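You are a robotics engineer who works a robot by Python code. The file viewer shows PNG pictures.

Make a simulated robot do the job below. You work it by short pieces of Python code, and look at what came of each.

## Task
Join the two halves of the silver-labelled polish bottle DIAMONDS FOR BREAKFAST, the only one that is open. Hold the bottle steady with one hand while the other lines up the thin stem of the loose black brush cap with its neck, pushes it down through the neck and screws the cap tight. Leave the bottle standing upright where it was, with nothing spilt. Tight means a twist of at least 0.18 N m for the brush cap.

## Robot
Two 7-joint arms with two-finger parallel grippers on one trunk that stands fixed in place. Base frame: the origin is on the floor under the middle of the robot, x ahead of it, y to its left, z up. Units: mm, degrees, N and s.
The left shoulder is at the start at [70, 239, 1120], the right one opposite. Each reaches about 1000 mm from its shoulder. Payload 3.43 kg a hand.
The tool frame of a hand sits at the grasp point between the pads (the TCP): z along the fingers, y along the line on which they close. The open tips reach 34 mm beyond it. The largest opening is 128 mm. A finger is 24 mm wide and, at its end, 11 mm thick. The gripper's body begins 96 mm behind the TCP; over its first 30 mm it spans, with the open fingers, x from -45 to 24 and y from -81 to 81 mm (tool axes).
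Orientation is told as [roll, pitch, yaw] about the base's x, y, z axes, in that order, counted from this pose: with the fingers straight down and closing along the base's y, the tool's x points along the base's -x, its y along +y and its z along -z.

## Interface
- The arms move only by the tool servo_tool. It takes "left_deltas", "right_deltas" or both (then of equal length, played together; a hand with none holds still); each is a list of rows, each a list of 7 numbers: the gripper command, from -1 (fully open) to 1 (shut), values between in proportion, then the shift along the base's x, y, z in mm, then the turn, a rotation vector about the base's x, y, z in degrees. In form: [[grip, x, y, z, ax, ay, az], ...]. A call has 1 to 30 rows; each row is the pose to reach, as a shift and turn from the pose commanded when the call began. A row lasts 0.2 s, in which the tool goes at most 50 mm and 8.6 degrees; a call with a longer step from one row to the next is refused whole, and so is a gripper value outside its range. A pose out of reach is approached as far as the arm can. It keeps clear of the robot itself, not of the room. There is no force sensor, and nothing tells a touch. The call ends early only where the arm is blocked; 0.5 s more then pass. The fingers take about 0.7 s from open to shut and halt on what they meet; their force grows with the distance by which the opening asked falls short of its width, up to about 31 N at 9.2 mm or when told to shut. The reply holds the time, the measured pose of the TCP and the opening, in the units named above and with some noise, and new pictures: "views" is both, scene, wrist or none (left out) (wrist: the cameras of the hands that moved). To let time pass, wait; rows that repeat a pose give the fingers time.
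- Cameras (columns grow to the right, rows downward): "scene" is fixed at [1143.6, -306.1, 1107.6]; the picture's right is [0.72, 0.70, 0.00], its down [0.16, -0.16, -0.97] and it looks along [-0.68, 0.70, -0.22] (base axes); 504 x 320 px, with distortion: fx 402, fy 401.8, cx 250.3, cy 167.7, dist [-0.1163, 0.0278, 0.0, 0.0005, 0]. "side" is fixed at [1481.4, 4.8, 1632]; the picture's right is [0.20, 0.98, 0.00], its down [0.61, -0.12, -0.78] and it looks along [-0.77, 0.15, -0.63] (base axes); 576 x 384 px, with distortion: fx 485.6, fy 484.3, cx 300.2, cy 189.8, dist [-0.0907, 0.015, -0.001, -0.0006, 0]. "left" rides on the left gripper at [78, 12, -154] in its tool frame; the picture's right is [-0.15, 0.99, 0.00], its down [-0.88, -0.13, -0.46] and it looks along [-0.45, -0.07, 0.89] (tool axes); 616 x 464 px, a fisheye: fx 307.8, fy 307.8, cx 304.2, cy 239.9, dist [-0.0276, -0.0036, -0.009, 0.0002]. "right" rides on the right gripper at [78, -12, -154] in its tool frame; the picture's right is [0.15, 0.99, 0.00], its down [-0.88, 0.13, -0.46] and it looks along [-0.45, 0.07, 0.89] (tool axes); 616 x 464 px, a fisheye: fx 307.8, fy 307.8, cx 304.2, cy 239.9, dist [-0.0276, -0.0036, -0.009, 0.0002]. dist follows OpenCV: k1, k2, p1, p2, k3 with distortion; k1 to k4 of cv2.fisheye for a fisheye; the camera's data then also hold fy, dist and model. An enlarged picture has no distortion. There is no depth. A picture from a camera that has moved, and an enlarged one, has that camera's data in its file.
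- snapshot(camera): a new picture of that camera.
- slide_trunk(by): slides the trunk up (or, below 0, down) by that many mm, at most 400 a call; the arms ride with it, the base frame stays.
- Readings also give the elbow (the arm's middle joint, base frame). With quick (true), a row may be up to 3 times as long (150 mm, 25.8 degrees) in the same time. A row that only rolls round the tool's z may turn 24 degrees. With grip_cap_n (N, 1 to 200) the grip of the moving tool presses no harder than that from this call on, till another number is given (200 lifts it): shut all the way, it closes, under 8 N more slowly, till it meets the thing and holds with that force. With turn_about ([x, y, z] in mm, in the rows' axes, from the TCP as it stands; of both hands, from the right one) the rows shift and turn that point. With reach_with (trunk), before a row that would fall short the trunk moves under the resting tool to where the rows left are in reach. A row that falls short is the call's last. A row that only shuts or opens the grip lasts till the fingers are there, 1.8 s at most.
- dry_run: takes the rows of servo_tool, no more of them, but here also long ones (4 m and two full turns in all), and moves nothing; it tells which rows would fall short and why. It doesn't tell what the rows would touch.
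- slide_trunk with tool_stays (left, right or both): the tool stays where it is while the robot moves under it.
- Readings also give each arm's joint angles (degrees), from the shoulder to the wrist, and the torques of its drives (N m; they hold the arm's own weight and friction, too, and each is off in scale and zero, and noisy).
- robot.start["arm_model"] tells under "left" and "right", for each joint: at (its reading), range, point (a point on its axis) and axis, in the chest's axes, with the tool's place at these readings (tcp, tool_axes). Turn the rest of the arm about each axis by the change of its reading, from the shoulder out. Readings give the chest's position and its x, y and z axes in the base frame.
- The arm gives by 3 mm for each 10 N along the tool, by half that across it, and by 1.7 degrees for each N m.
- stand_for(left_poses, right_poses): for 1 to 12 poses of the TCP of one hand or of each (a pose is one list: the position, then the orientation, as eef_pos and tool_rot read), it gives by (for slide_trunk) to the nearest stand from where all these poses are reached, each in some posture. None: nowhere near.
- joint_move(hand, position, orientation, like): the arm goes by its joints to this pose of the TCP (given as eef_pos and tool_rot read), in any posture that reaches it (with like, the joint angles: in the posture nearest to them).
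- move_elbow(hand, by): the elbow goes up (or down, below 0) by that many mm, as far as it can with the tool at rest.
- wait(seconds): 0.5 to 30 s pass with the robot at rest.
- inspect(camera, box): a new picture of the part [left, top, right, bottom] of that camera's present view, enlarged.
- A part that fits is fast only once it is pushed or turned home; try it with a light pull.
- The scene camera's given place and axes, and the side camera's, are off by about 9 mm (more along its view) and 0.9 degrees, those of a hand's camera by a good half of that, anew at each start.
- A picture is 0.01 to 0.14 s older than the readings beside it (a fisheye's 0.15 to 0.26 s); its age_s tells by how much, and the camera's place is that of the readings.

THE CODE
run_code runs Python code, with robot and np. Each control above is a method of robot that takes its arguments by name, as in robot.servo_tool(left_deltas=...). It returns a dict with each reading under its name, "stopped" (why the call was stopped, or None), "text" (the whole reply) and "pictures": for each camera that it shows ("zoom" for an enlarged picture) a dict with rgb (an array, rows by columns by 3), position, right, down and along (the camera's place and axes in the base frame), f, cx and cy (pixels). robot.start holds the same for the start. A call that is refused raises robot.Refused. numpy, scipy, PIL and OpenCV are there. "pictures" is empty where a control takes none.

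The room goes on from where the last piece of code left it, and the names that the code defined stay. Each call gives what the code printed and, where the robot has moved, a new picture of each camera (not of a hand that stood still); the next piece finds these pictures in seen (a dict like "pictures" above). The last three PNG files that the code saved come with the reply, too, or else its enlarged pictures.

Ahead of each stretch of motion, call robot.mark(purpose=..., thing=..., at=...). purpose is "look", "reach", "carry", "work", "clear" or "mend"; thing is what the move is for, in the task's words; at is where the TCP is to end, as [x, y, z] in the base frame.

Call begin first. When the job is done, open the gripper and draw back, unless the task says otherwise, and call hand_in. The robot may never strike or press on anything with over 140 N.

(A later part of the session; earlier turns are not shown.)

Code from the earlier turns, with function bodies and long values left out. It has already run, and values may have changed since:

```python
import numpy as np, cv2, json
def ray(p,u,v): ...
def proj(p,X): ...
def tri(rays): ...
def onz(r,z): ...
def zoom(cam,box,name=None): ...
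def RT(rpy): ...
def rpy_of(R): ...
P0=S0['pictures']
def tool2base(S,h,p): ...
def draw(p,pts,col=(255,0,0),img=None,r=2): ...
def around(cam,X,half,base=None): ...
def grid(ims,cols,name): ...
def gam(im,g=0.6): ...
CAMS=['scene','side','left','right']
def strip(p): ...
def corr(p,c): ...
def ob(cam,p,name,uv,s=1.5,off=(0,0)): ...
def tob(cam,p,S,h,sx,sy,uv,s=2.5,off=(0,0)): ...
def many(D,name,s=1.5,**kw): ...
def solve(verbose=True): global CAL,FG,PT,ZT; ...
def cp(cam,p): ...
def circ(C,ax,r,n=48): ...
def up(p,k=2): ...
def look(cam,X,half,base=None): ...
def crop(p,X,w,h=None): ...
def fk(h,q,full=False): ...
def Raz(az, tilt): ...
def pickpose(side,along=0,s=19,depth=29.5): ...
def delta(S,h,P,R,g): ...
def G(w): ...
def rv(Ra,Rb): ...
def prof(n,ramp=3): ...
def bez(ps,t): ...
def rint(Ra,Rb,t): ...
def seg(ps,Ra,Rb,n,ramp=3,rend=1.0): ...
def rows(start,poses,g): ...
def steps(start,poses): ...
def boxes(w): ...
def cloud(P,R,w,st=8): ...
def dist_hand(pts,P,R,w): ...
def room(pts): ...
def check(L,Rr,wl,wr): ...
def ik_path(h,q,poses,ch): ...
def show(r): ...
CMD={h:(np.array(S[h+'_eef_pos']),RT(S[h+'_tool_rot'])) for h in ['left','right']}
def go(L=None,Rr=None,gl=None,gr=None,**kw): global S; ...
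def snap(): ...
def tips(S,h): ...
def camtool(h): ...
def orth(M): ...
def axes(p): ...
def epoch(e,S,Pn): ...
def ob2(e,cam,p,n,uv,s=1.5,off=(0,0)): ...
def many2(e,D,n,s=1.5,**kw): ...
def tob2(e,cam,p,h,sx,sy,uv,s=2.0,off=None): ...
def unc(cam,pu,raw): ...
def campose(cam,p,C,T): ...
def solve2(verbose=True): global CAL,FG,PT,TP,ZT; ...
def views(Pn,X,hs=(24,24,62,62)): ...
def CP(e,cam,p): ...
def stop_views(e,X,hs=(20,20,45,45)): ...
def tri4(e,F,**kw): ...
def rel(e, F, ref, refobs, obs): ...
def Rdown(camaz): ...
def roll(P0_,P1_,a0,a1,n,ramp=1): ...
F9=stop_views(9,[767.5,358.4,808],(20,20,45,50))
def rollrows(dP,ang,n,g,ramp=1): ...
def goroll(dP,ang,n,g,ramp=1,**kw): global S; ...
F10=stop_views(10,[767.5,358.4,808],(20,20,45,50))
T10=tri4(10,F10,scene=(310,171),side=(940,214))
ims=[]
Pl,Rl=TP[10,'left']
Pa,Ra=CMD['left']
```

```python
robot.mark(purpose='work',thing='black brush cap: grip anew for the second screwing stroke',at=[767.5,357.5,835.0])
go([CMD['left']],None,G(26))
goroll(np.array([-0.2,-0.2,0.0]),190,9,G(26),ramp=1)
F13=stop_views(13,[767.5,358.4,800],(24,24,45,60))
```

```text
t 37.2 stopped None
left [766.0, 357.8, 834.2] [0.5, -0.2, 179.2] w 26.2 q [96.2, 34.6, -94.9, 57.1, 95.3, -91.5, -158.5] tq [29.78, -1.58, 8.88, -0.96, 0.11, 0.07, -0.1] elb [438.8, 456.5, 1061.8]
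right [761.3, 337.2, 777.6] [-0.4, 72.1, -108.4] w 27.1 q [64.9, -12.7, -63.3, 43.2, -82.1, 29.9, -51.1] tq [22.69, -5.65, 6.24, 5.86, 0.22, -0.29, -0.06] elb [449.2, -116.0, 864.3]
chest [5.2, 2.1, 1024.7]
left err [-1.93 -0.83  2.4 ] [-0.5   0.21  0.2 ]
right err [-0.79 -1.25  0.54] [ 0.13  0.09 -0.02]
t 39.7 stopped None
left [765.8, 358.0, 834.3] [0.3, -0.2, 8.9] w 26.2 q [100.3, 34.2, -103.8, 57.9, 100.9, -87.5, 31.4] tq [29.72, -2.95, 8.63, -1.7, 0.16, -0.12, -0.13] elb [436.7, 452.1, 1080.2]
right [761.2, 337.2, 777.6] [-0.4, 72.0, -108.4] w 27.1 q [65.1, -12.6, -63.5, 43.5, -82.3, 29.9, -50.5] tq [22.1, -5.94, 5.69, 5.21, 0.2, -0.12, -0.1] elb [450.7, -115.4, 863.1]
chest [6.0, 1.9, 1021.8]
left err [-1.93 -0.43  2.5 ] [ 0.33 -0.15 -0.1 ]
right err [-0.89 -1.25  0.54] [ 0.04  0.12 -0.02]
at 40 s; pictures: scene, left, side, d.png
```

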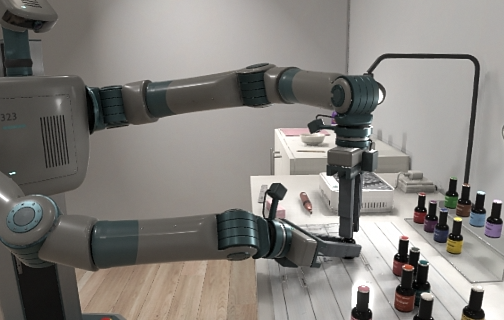

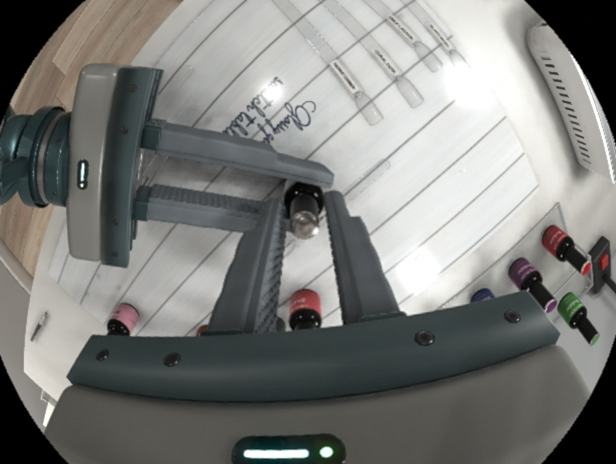

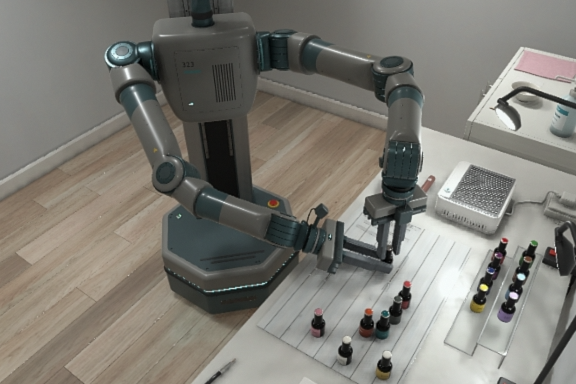

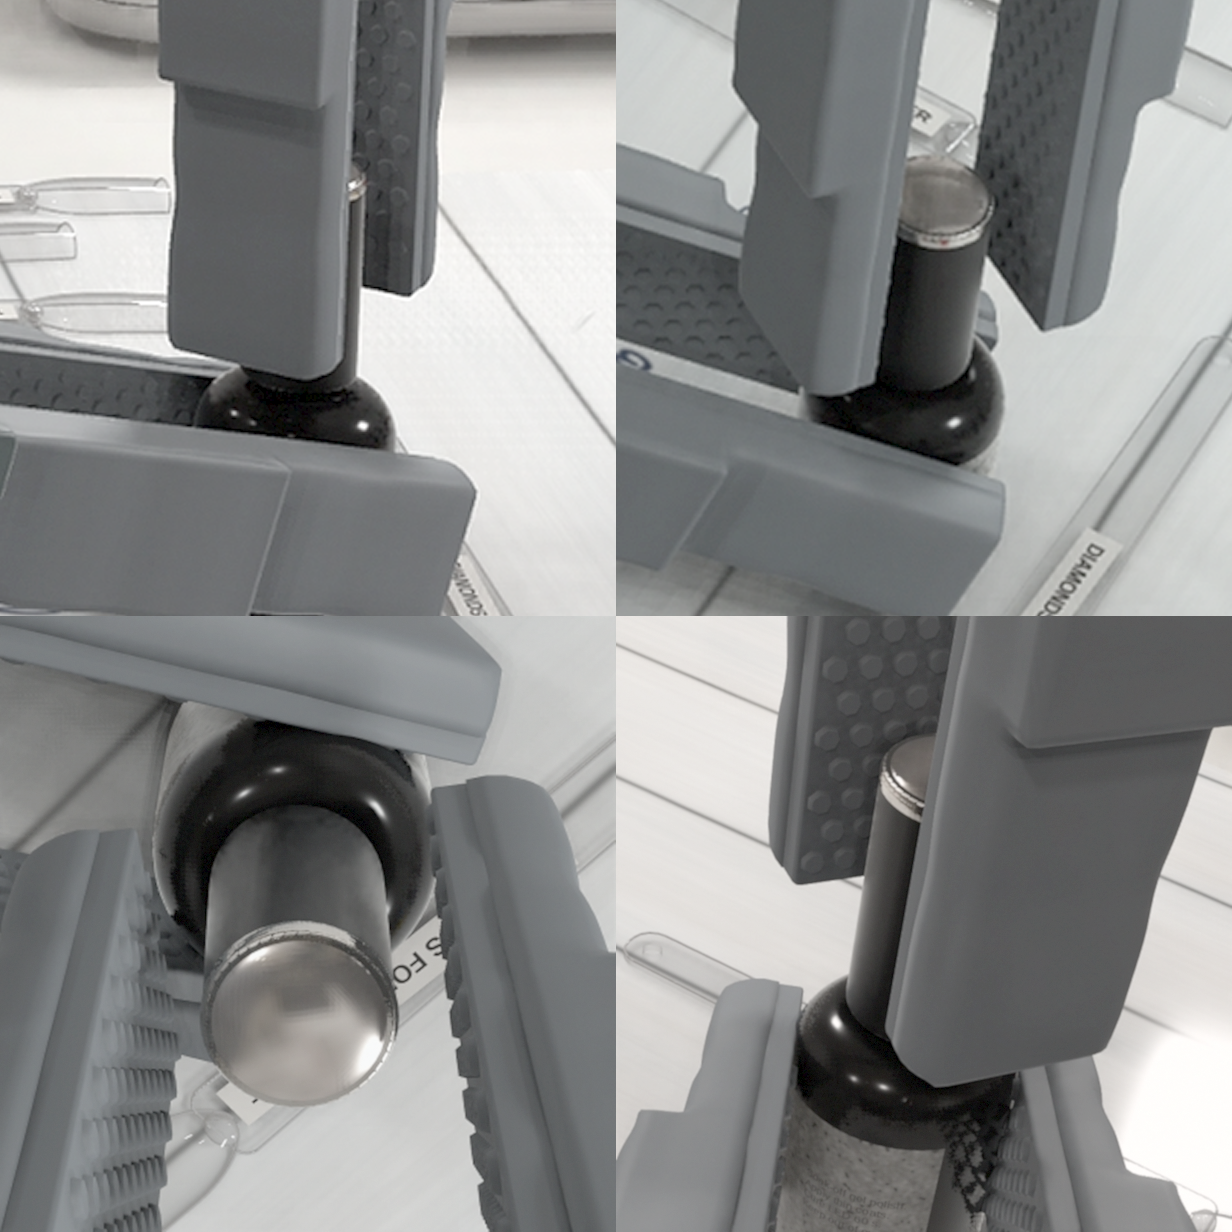

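```python
robot.mark(purpose='work',thing='black brush cap: screw it tight',at=[767.0,357.7,834.0])
Pa,Ra=CMD['left']
go([(Pa+[0.7,-0.1,0.3],Ra)]*2,None,1)
print('--- turn')
goroll(np.array([0,0,-0.5]),-65,6,1,ramp=1)
F14=stop_views(14,[767.5,358.4,800],(24,24,45,60))
```

```text
t 41.3 stopped None
left [768.0, 358.3, 833.3] [0.1, 0.1, 8.9] w 16.6 q [100.2, 33.9, -103.7, 57.4, 101.0, -87.8, 31.2] tq [30.0, -3.66, 9.22, -1.54, 0.53, 0.12, -0.14] elb [438.7, 453.0, 1080.8]
right [761.3, 336.9, 777.6] [-0.7, 72.0, -108.7] w 27.1 q [65.1, -12.6, -63.4, 43.6, -82.3, 29.8, -50.5] tq [22.29, -6.35, 6.49, 5.44, 0.26, -0.06, 0.02] elb [452.4, -117.2, 863.1]
chest [6.1, 2.0, 1021.8]
left err [-0.43 -0.03  1.2 ] [ 0.08  0.11 -0.1 ]
right err [-0.79 -1.55  0.54] [ 0.07  0.21 -0.03]
--- turn
t 43.1 stopped None
left [767.8, 357.9, 832.9] [0.4, 0.1, -56.0] w 16.6 q [98.1, 34.6, -99.4, 58.3, 97.6, -88.9, -32.9] tq [32.13, -3.43, 10.62, 0.02, 0.68, 0.01, -0.15] elb [439.5, 456.3, 1071.6]
right [761.2, 336.7, 777.7] [-0.7, 72.2, -108.5] w 27.1 q [64.6, -12.7, -62.9, 43.3, -82.3, 29.9, -51.4] tq [19.99, -6.46, 5.68, 5.7, 0.2, -0.08, 0.05] elb [448.2, -115.9, 863.0]
chest [4.3, 1.7, 1026.5]
left err [-0.63 -0.43  1.3 ] [ 0.31 -0.28 -0.  ]
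right err [-0.89 -1.75  0.64] [0.26 0.14 0.17]
at 43 s; pictures: scene, left, side, d.png
```

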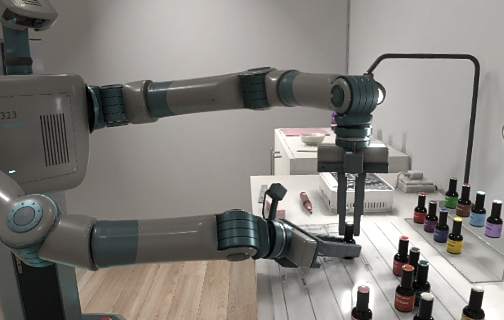

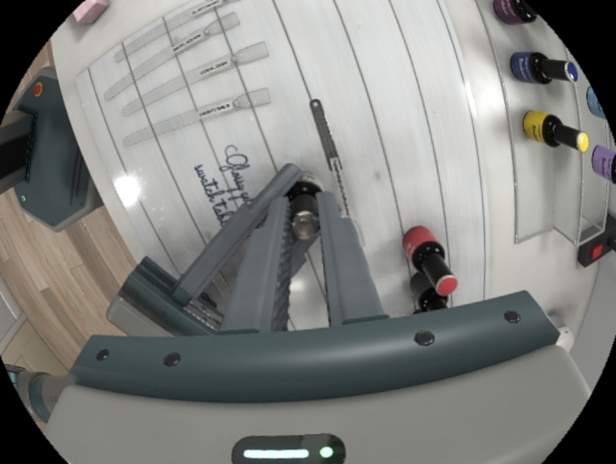

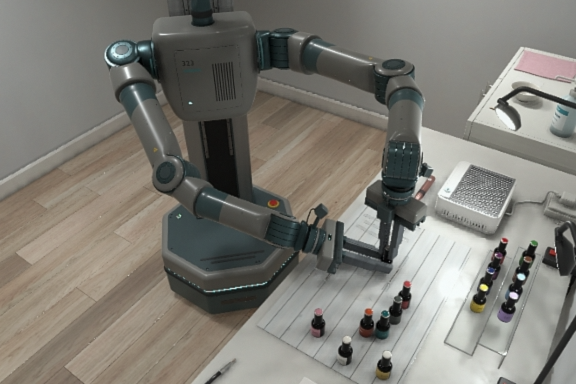

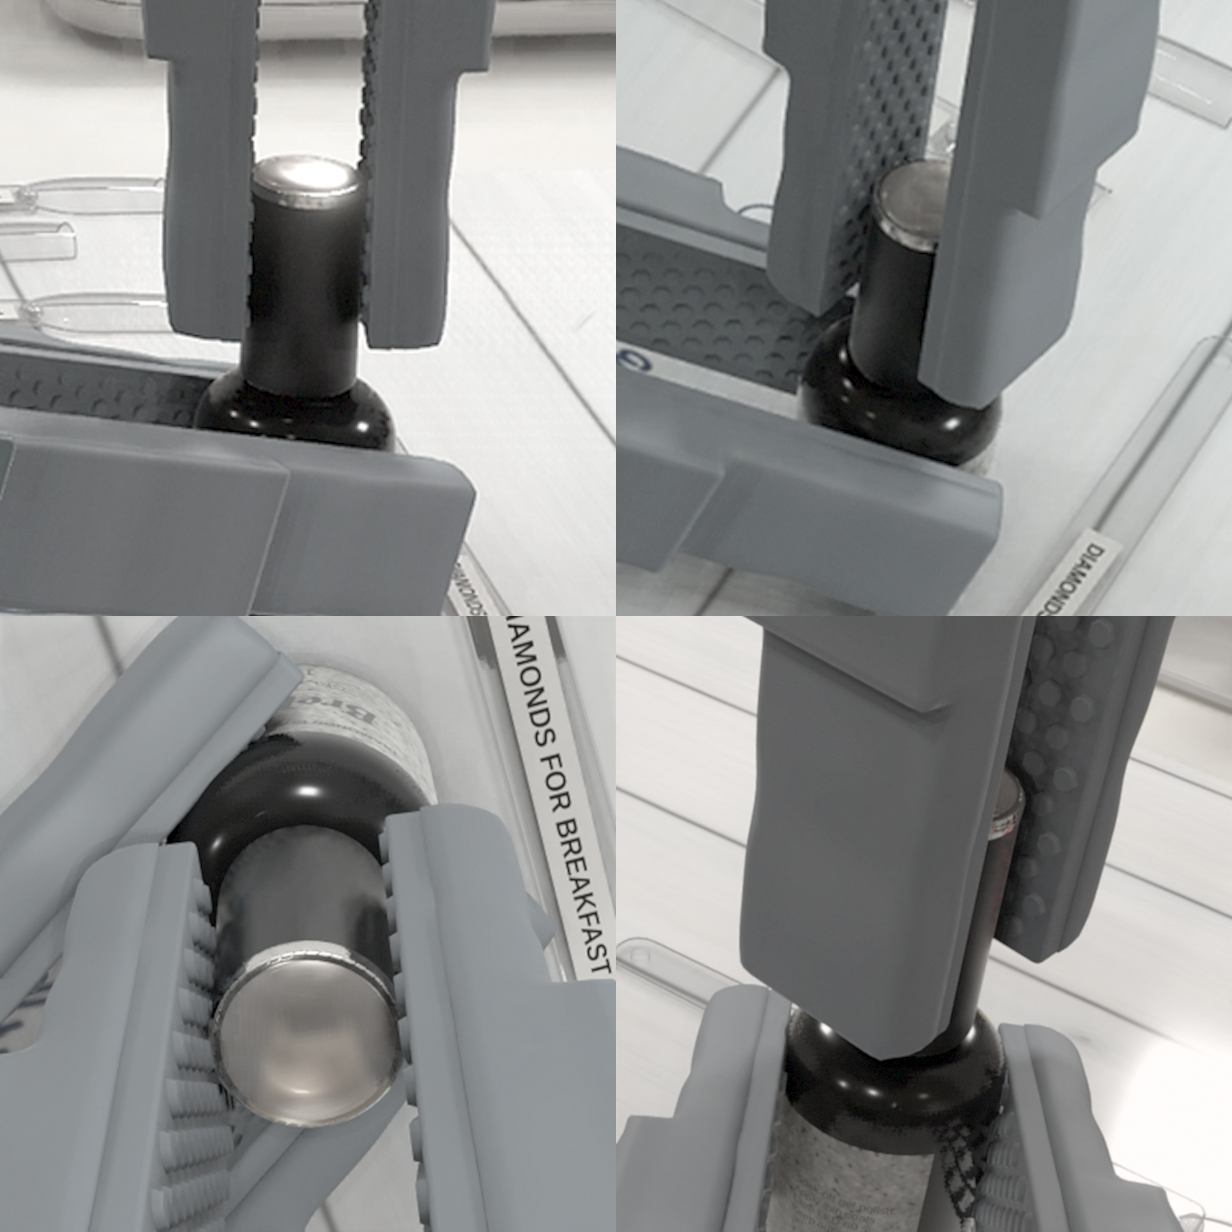

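```python
print(tri4(14,F14,scene=(306,176),side=(932,203)))
goroll(np.array([0,0,-0.6]),-45,5,1,ramp=1)
F15=stop_views(15,[767.5,358.4,800],(24,24,45,60))
```

```text
(array([767.83, 356.83, 821.89]), [0.3, 0.3])
t 44.5 stopped None
left [767.6, 358.1, 832.9] [0.3, -0.1, -101.2] w 16.6 q [97.1, 34.7, -97.2, 58.0, 96.3, -89.9, -78.2] tq [29.92, -2.98, 10.44, 0.45, 0.82, -0.12, -0.33] elb [438.1, 457.5, 1067.7]
right [761.2, 336.6, 777.6] [-0.7, 72.2, -108.8] w 27.1 q [64.6, -12.6, -63.1, 43.5, -82.6, 29.6, -50.8] tq [20.39, -6.6, 5.3, 5.11, 0.0, -0.14, 0.01] elb [447.7, -119.4, 862.5]
chest [4.2, 1.6, 1026.0]
left err [-0.83 -0.23  1.9 ] [-0.16 -0.28 -0.2 ]
right err [-0.89 -1.85  0.54] [ 0.26  0.14 -0.13]
at 44 s; pictures: scene, left, side, d.png
```

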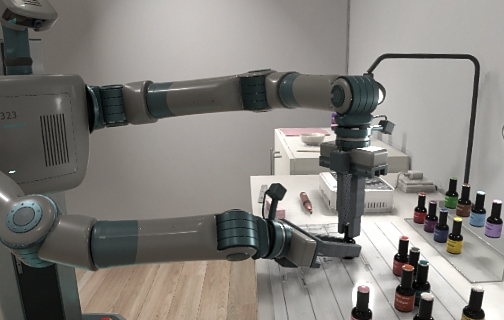

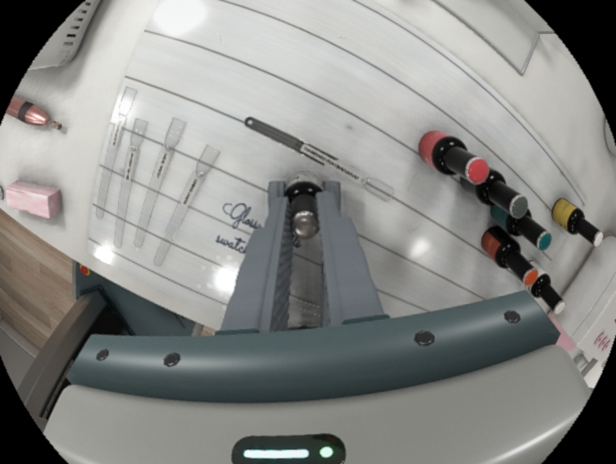

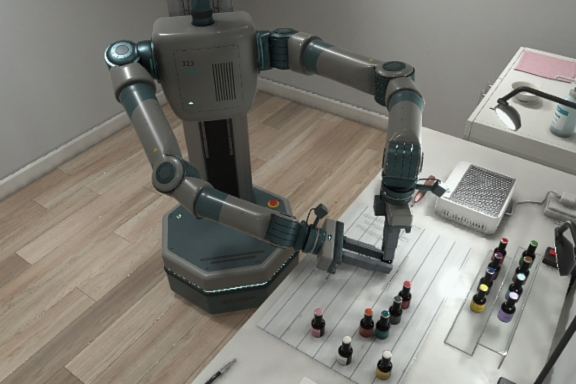

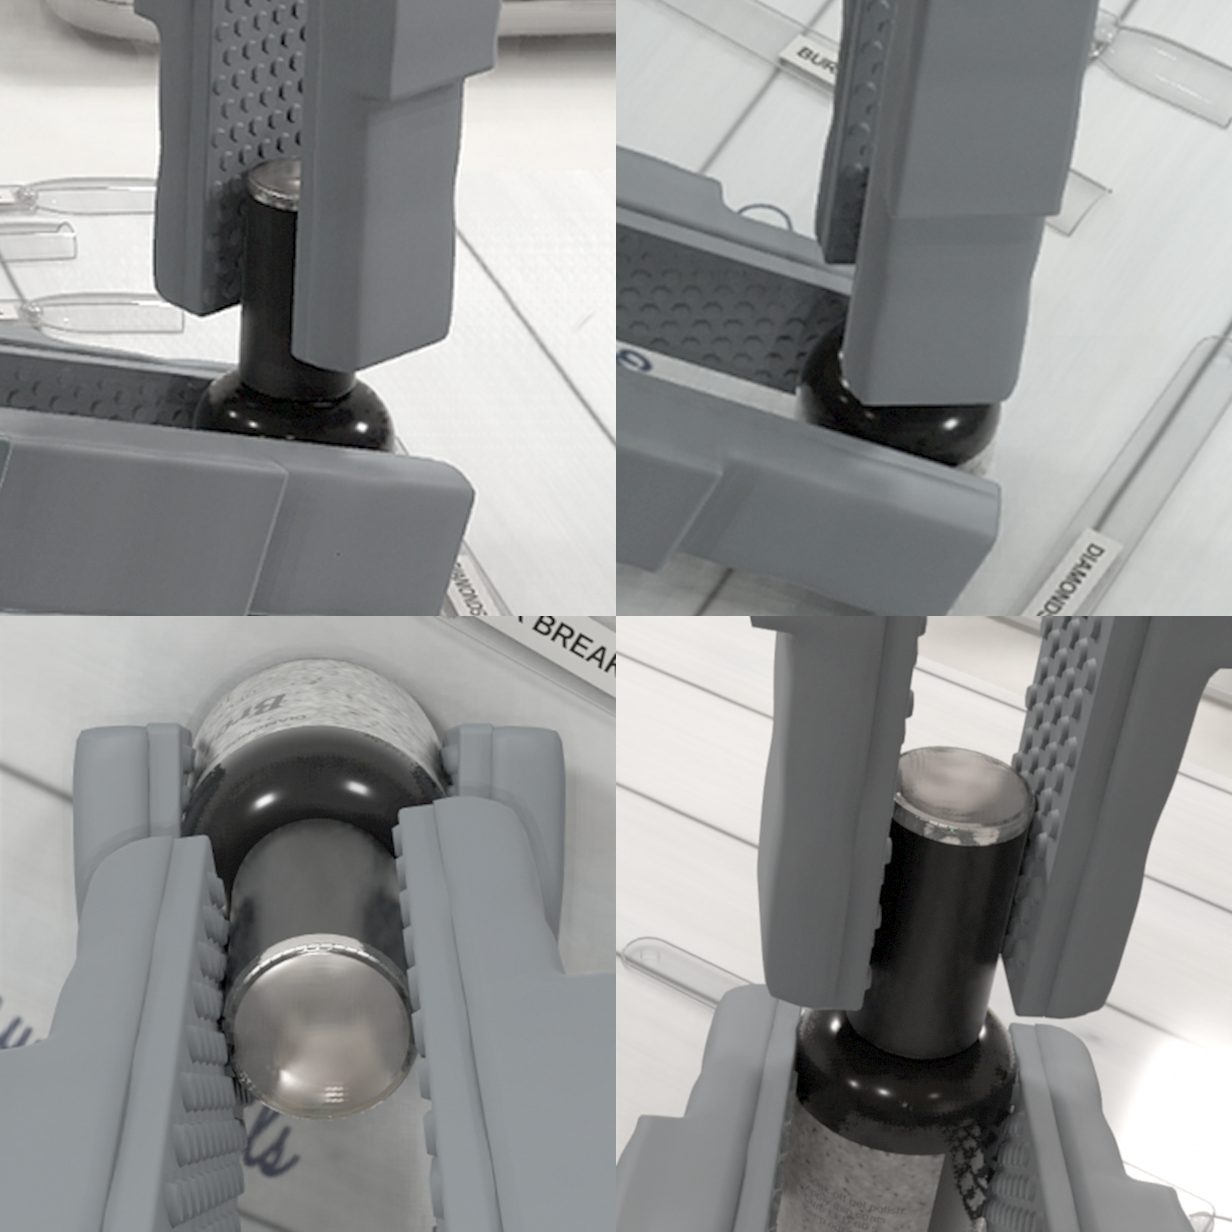

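```python
goroll(np.array([0,0,-0.1]),-20,3,1,ramp=1)
F16=stop_views(16,[767.5,358.4,800],(24,24,45,60))
```

```text
t 45.5 stopped None
left [767.4, 358.4, 832.8] [0.0, -0.2, -120.5] w 16.6 q [98.1, 34.4, -98.5, 57.5, 97.6, -90.1, -97.9] tq [30.48, -2.29, 9.04, -0.97, -0.14, 0.09, -0.41] elb [438.2, 454.2, 1068.7]
right [761.6, 338.3, 778.9] [-0.3, 72.1, -108.5] w 27.1 q [65.2, -12.5, -63.8, 44.1, -83.3, 29.3, -49.0] tq [21.3, -6.14, 6.91, 4.55, 0.3, 0.14, -0.05] elb [446.8, -119.6, 862.2]
chest [6.0, 1.5, 1019.3]
left err [-1.03  0.07  1.9 ] [-0.17  0.1   0.5 ]
right err [-0.49 -0.15  1.84] [ 0.12  0.06 -0.21]
at 45 s; pictures: scene, left, side, d.png
```

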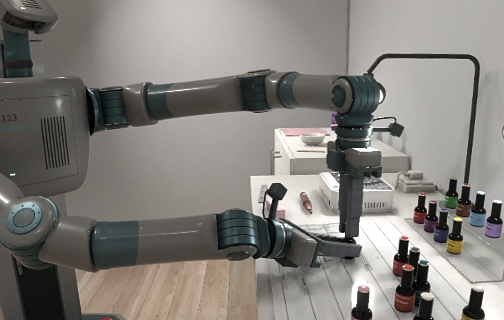

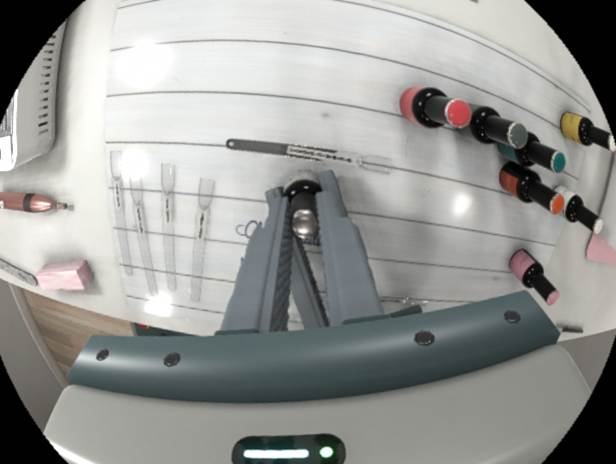

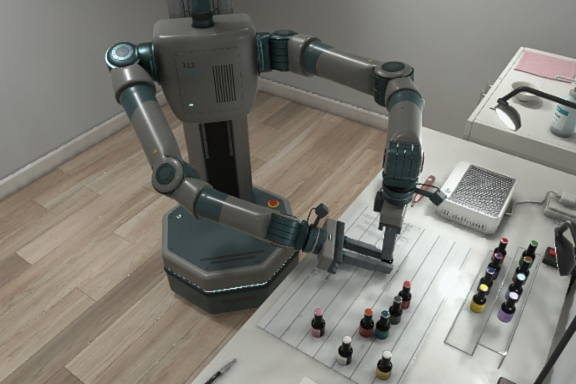

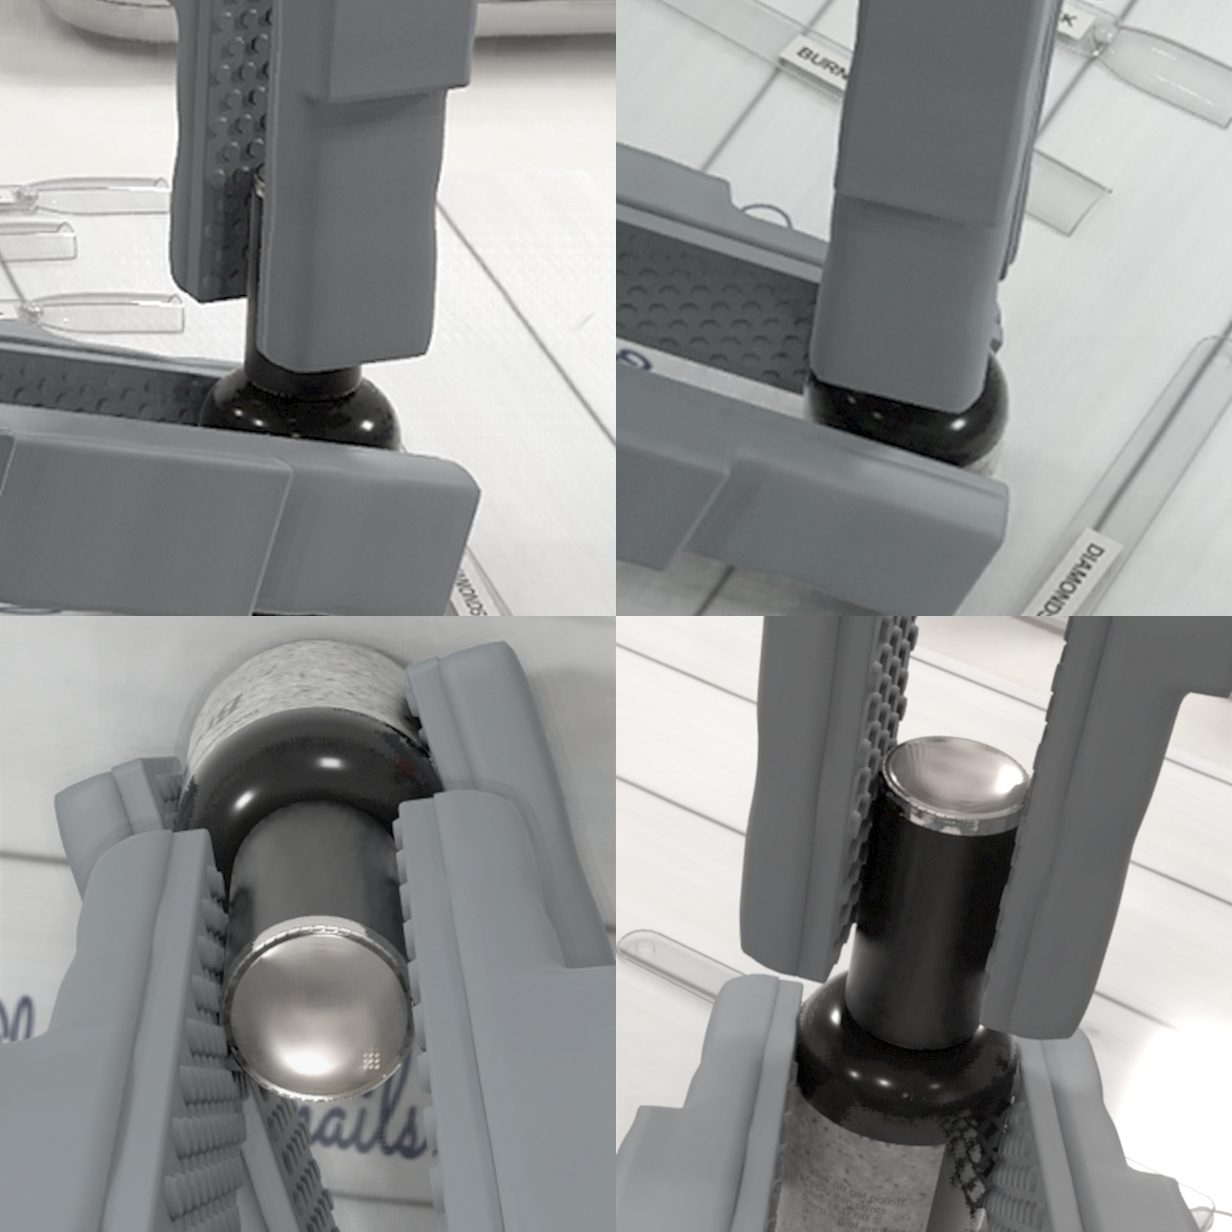

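```python
goroll(np.array([0,0,0.0]),-14,4,1,ramp=2,grip_cap_n=28)
F17=stop_views(17,[767.5,358.4,800],(24,24,45,60))
```

```text
t 46.7 stopped None
left [767.4, 357.8, 832.8] [0.2, -0.1, -134.2] w 16.2 q [97.5, 34.5, -97.1, 57.5, 96.8, -90.6, -111.6] tq [29.7, -2.71, 10.0, -0.18, 0.52, 0.0, -0.54] elb [438.0, 454.6, 1066.5]
right [761.9, 338.0, 778.9] [-0.5, 72.2, -109.0] w 26.9 q [65.2, -12.3, -64.1, 44.5, -83.6, 28.9, -48.2] tq [20.94, -6.41, 5.65, 5.63, 0.23, -0.02, -0.12] elb [450.8, -116.8, 859.0]
chest [6.1, 1.4, 1019.3]
left err [-1.03 -0.53  1.9 ] [-0.21 -0.07  0.8 ]
right err [-0.19 -0.45  1.84] [ 0.24  0.08 -0.52]
at 47 s; pictures: scene, left, side, d.png
```

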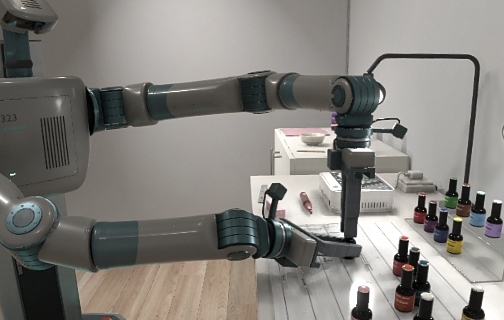

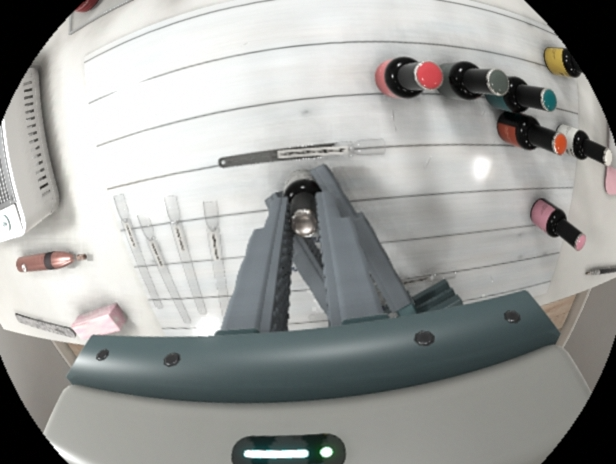

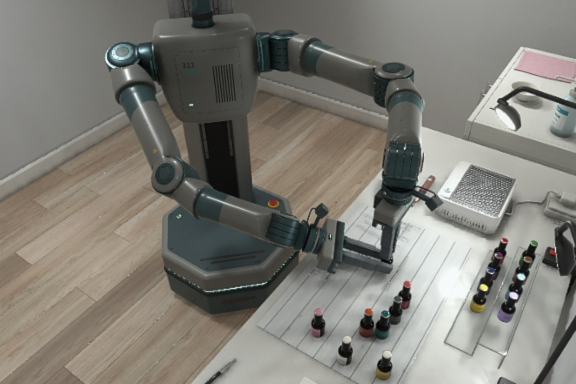

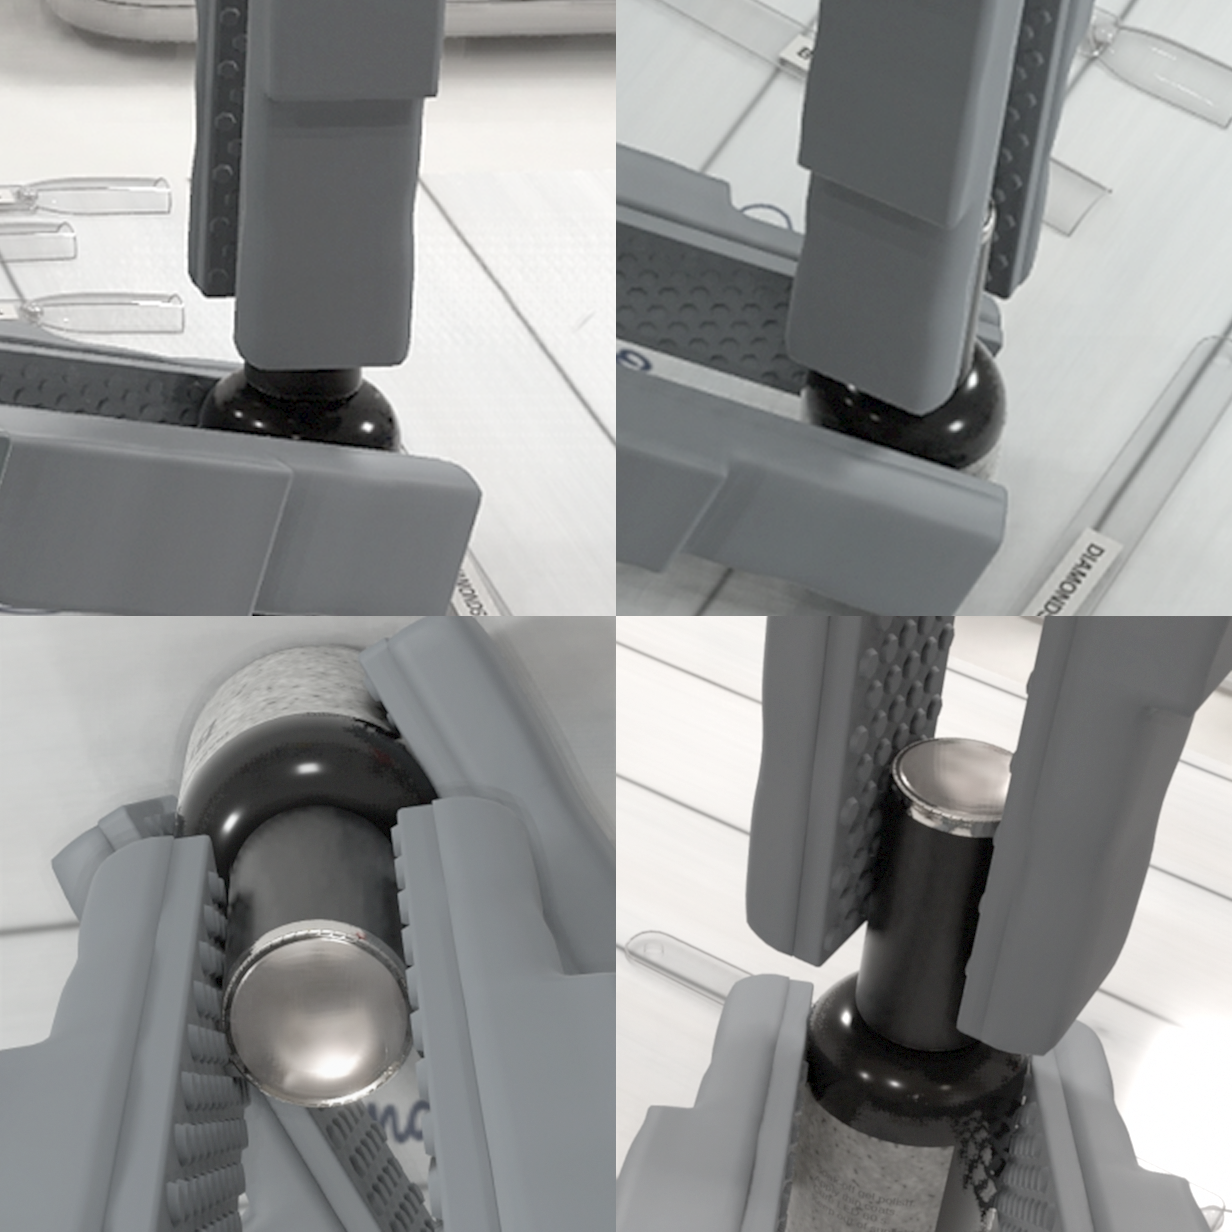

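```python
Pa,Ra=CMD['left'];Pr,Rr_=CMD['right']
Lend=Pa+[-70,25,120];Rend=Pr-Rr_[:,2]*125+[0,0,35]
Lb=seg([Pa,Pa+[0,0,70],Pa+[0,0,105],Lend],Ra,Ra,10,3)
Rb=[(Pr,Rr_)]*4+seg([Pr,Pr-Rr_[:,2]*75,Rend],Rr_,Rr_,9,3)
Lb=Lb+[Lb[-1]]*3
print(check([(Pa+[-1,-.5,2],Ra)],[(Pr,Rr_)],30,27),check(Lb[1:],Rb[1:],30,54),steps(CMD['left'],Lb),steps(CMD['right'],Rb))
d=robot.dry_run(left_deltas=rows(CMD['left'],Lb,G(30)),right_deltas=rows(CMD['right'],Rb,G(54)));print(d['text'])
if 'every row' in d['text']:
    robot.mark(purpose='clear',thing='black brush cap and polish bottle DIAMONDS FOR BREAKFAST',at=[float(x) for x in Lend])
    go([CMD['left']],None,G(30),grip_cap_n=200)
    go(Lb,Rb,G(30),[1,G(54)]+[G(54)]*11)
    F18=stop_views(18,[767.5,358.4,788],(24,24,45,50))
```

```text
{'hands': (8.0, 0), 'L_open': (0.0, 0), 'R_open': (0.0, 0), 'R_table': (4.3, 0)} {'hands': (28.3, 0), 'L_open': (16.2, 0), 'R_open': (11.4, 3), 'R_table': (4.3, 0)} (np.float64(22.1), np.float64(0.0)) (np.float64(23.7), np.float64(0.0))
every row is in reach
t 47.9 stopped None
left [767.6, 358.6, 832.4] [0.3, -0.3, -135.2] w 30.1 q [97.4, 34.5, -97.0, 57.2, 96.8, -90.7, -112.7] tq [28.68, -2.69, 8.33, -1.42, 0.04, 0.06, -0.18] elb [438.7, 455.1, 1064.4]
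right [761.3, 337.6, 777.7] [-0.5, 72.1, -108.3] w 26.9 q [65.2, -12.5, -63.4, 43.8, -82.8, 30.0, -49.9] tq [21.53, -5.29, 6.19, 5.8, 0.22, -0.12, -0.08] elb [452.6, -116.1, 861.7]
chest [5.9, 1.4, 1019.3]
left err [-0.83  0.27  1.5 ] [-0.42  0.   -0.2 ]
right err [-0.79 -0.85  0.64] [0.14 0.12 0.18]
t 51.0 stopped None
left [698.7, 382.4, 952.5] [0.3, -0.3, -135.2] w 30.1 q [108.1, 43.6, -95.1, 71.6, 100.3, -100.8, -106.7] tq [25.48, -5.63, 9.54, -1.49, 0.09, 0.0, -0.16] elb [388.6, 512.1, 1123.7]
right [726.0, 223.8, 852.2] [0.8, 71.8, -107.2] w 53.8 q [69.5, 8.8, -70.7, 77.6, -96.7, 29.6, -18.1] tq [23.22, -2.68, 11.22, 4.61, 0.18, -0.56, 0.13] elb [475.6, -272.1, 881.0]
chest [5.9, 2.1, 1020.5]
left err [ 0.27 -0.93  1.6 ] [-0.42  0.   -0.2 ]
right err [ 0.64 -1.59  1.51] [-0.27 -0.18  0.04]
at 51 s; pictures: scene, right, left, side, d.png
```

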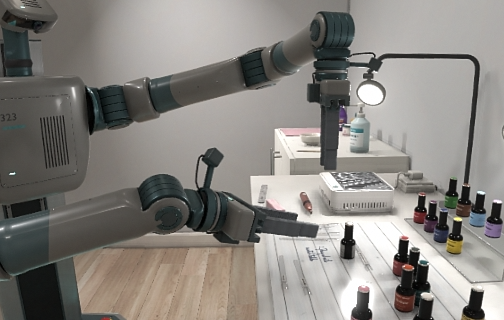

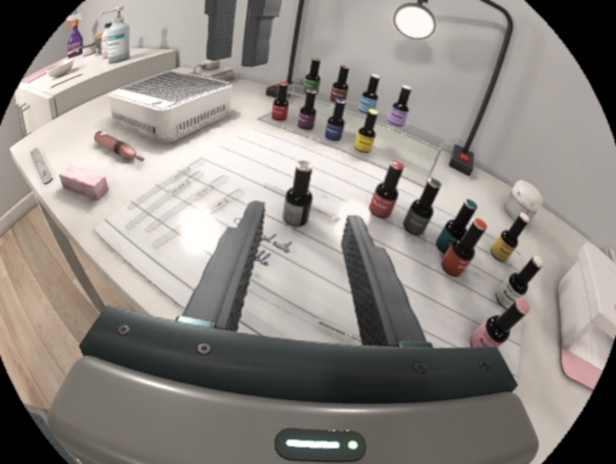

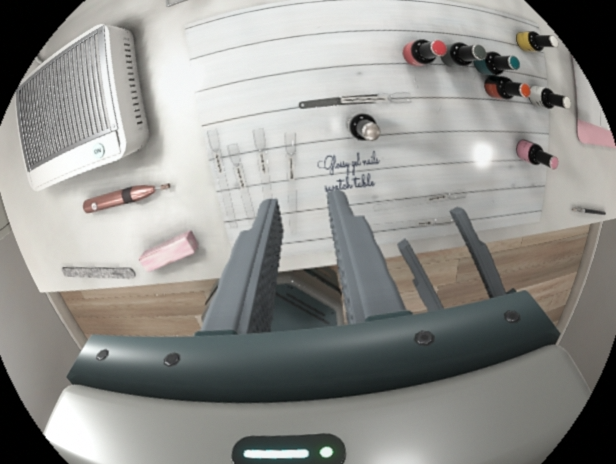

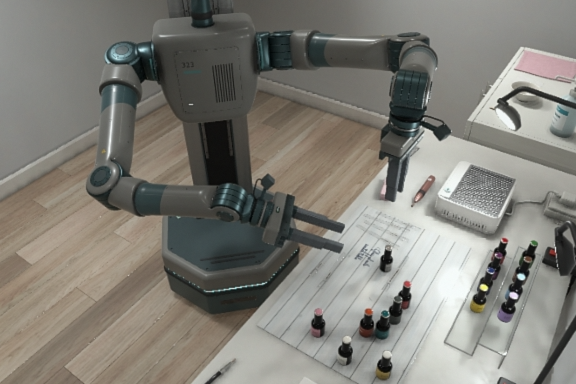

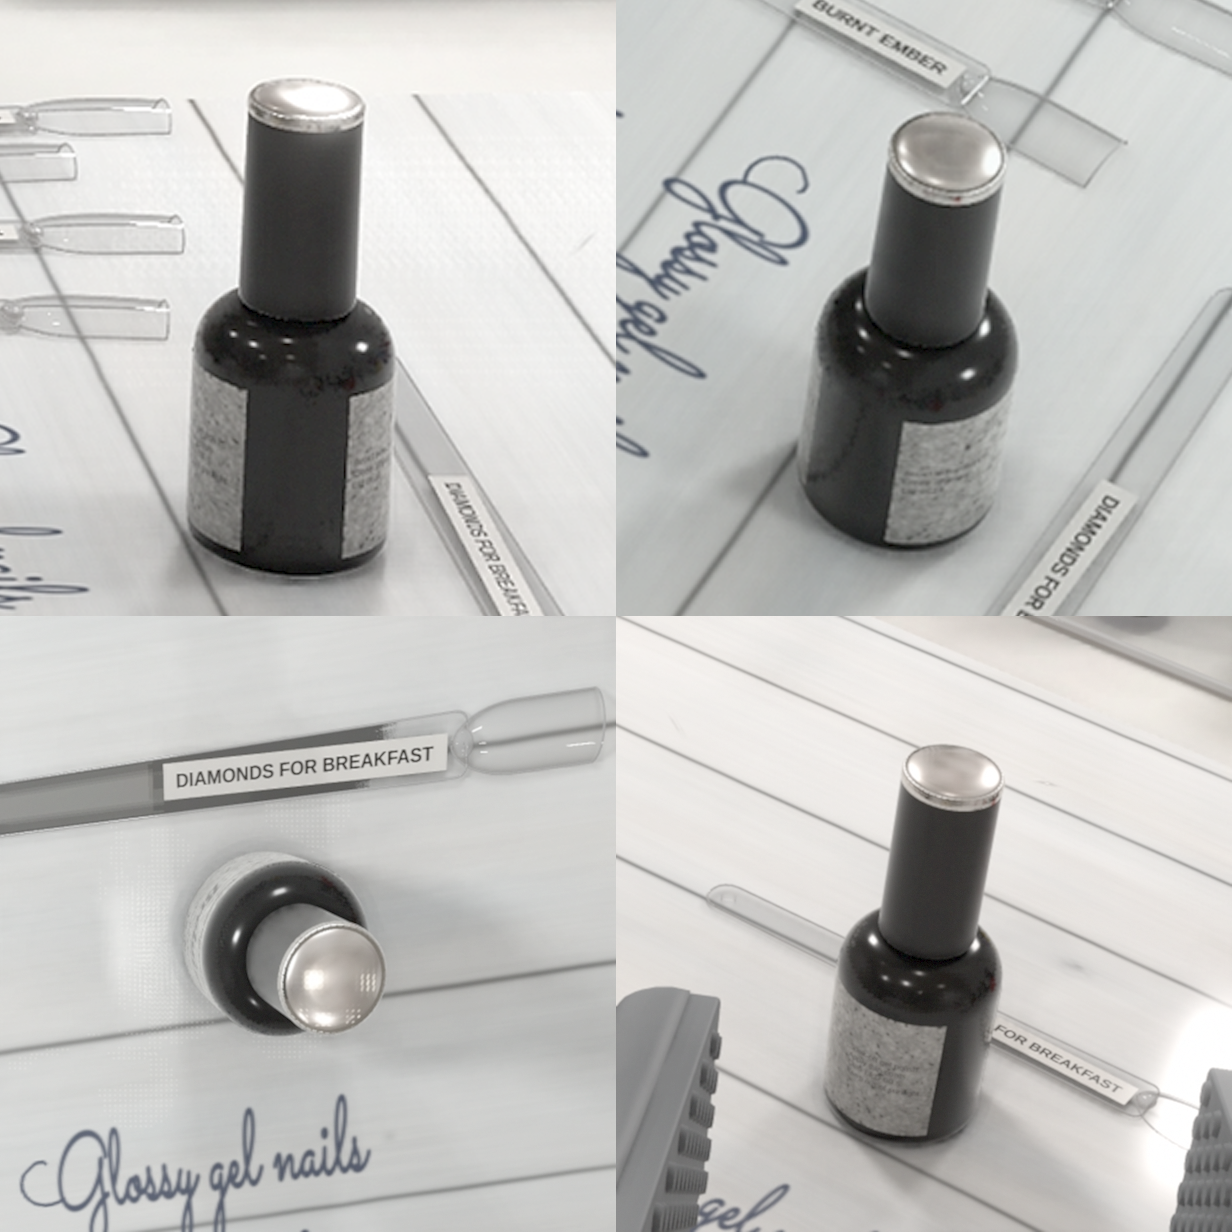

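```python
print('top',tri4(18,F18,scene=(306,100),side=(946,152),left=(333,977),right=(953,772)),'start mouth',PT['mouth'],'shut caps',PT['redtop'][2],PT['greytop'][2])
Pe,_=snap()
grid([cv2.resize(P[c]['rgb'][y0:,x0:],(620,560),interpolation=cv2.INTER_CUBIC) for c,x0,y0 in[('scene',245,85),('side',270,110)] for P in(P0,Pe)],2,'cmp.png')
```

```text
top (array([767.88, 357.15, 822.03]), [0.6, 0.4, 1.2, 1.2]) start mouth [767.76 357.91 800.78] shut caps 821.7953052695386 821.0990179056179
at 51 s; pictures: cmp.png
```

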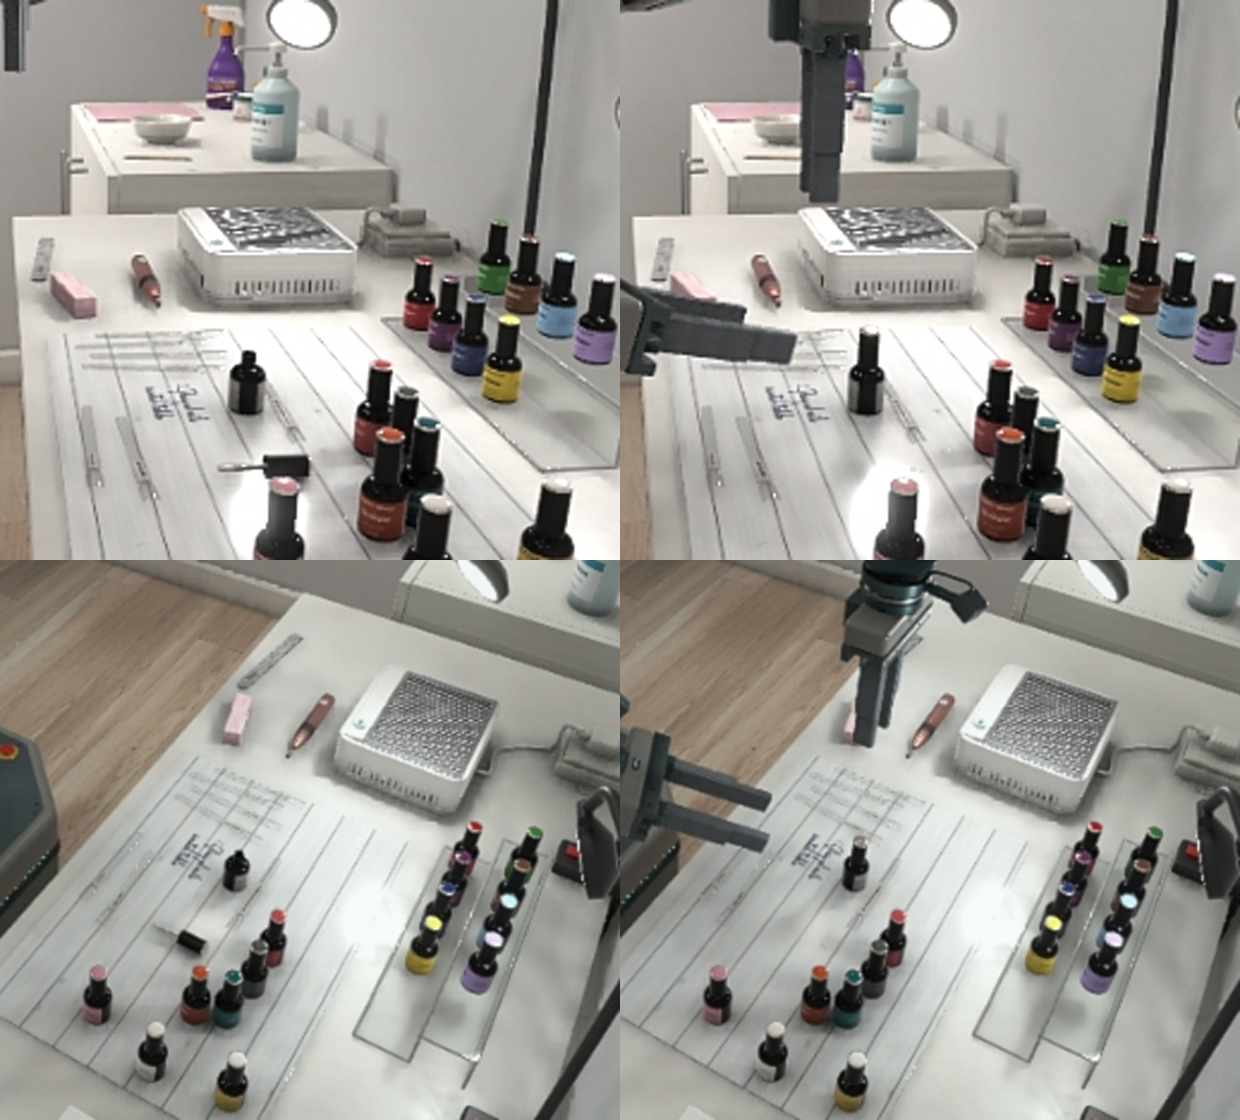

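Request:
hand_in()

```text
Handed in.
```

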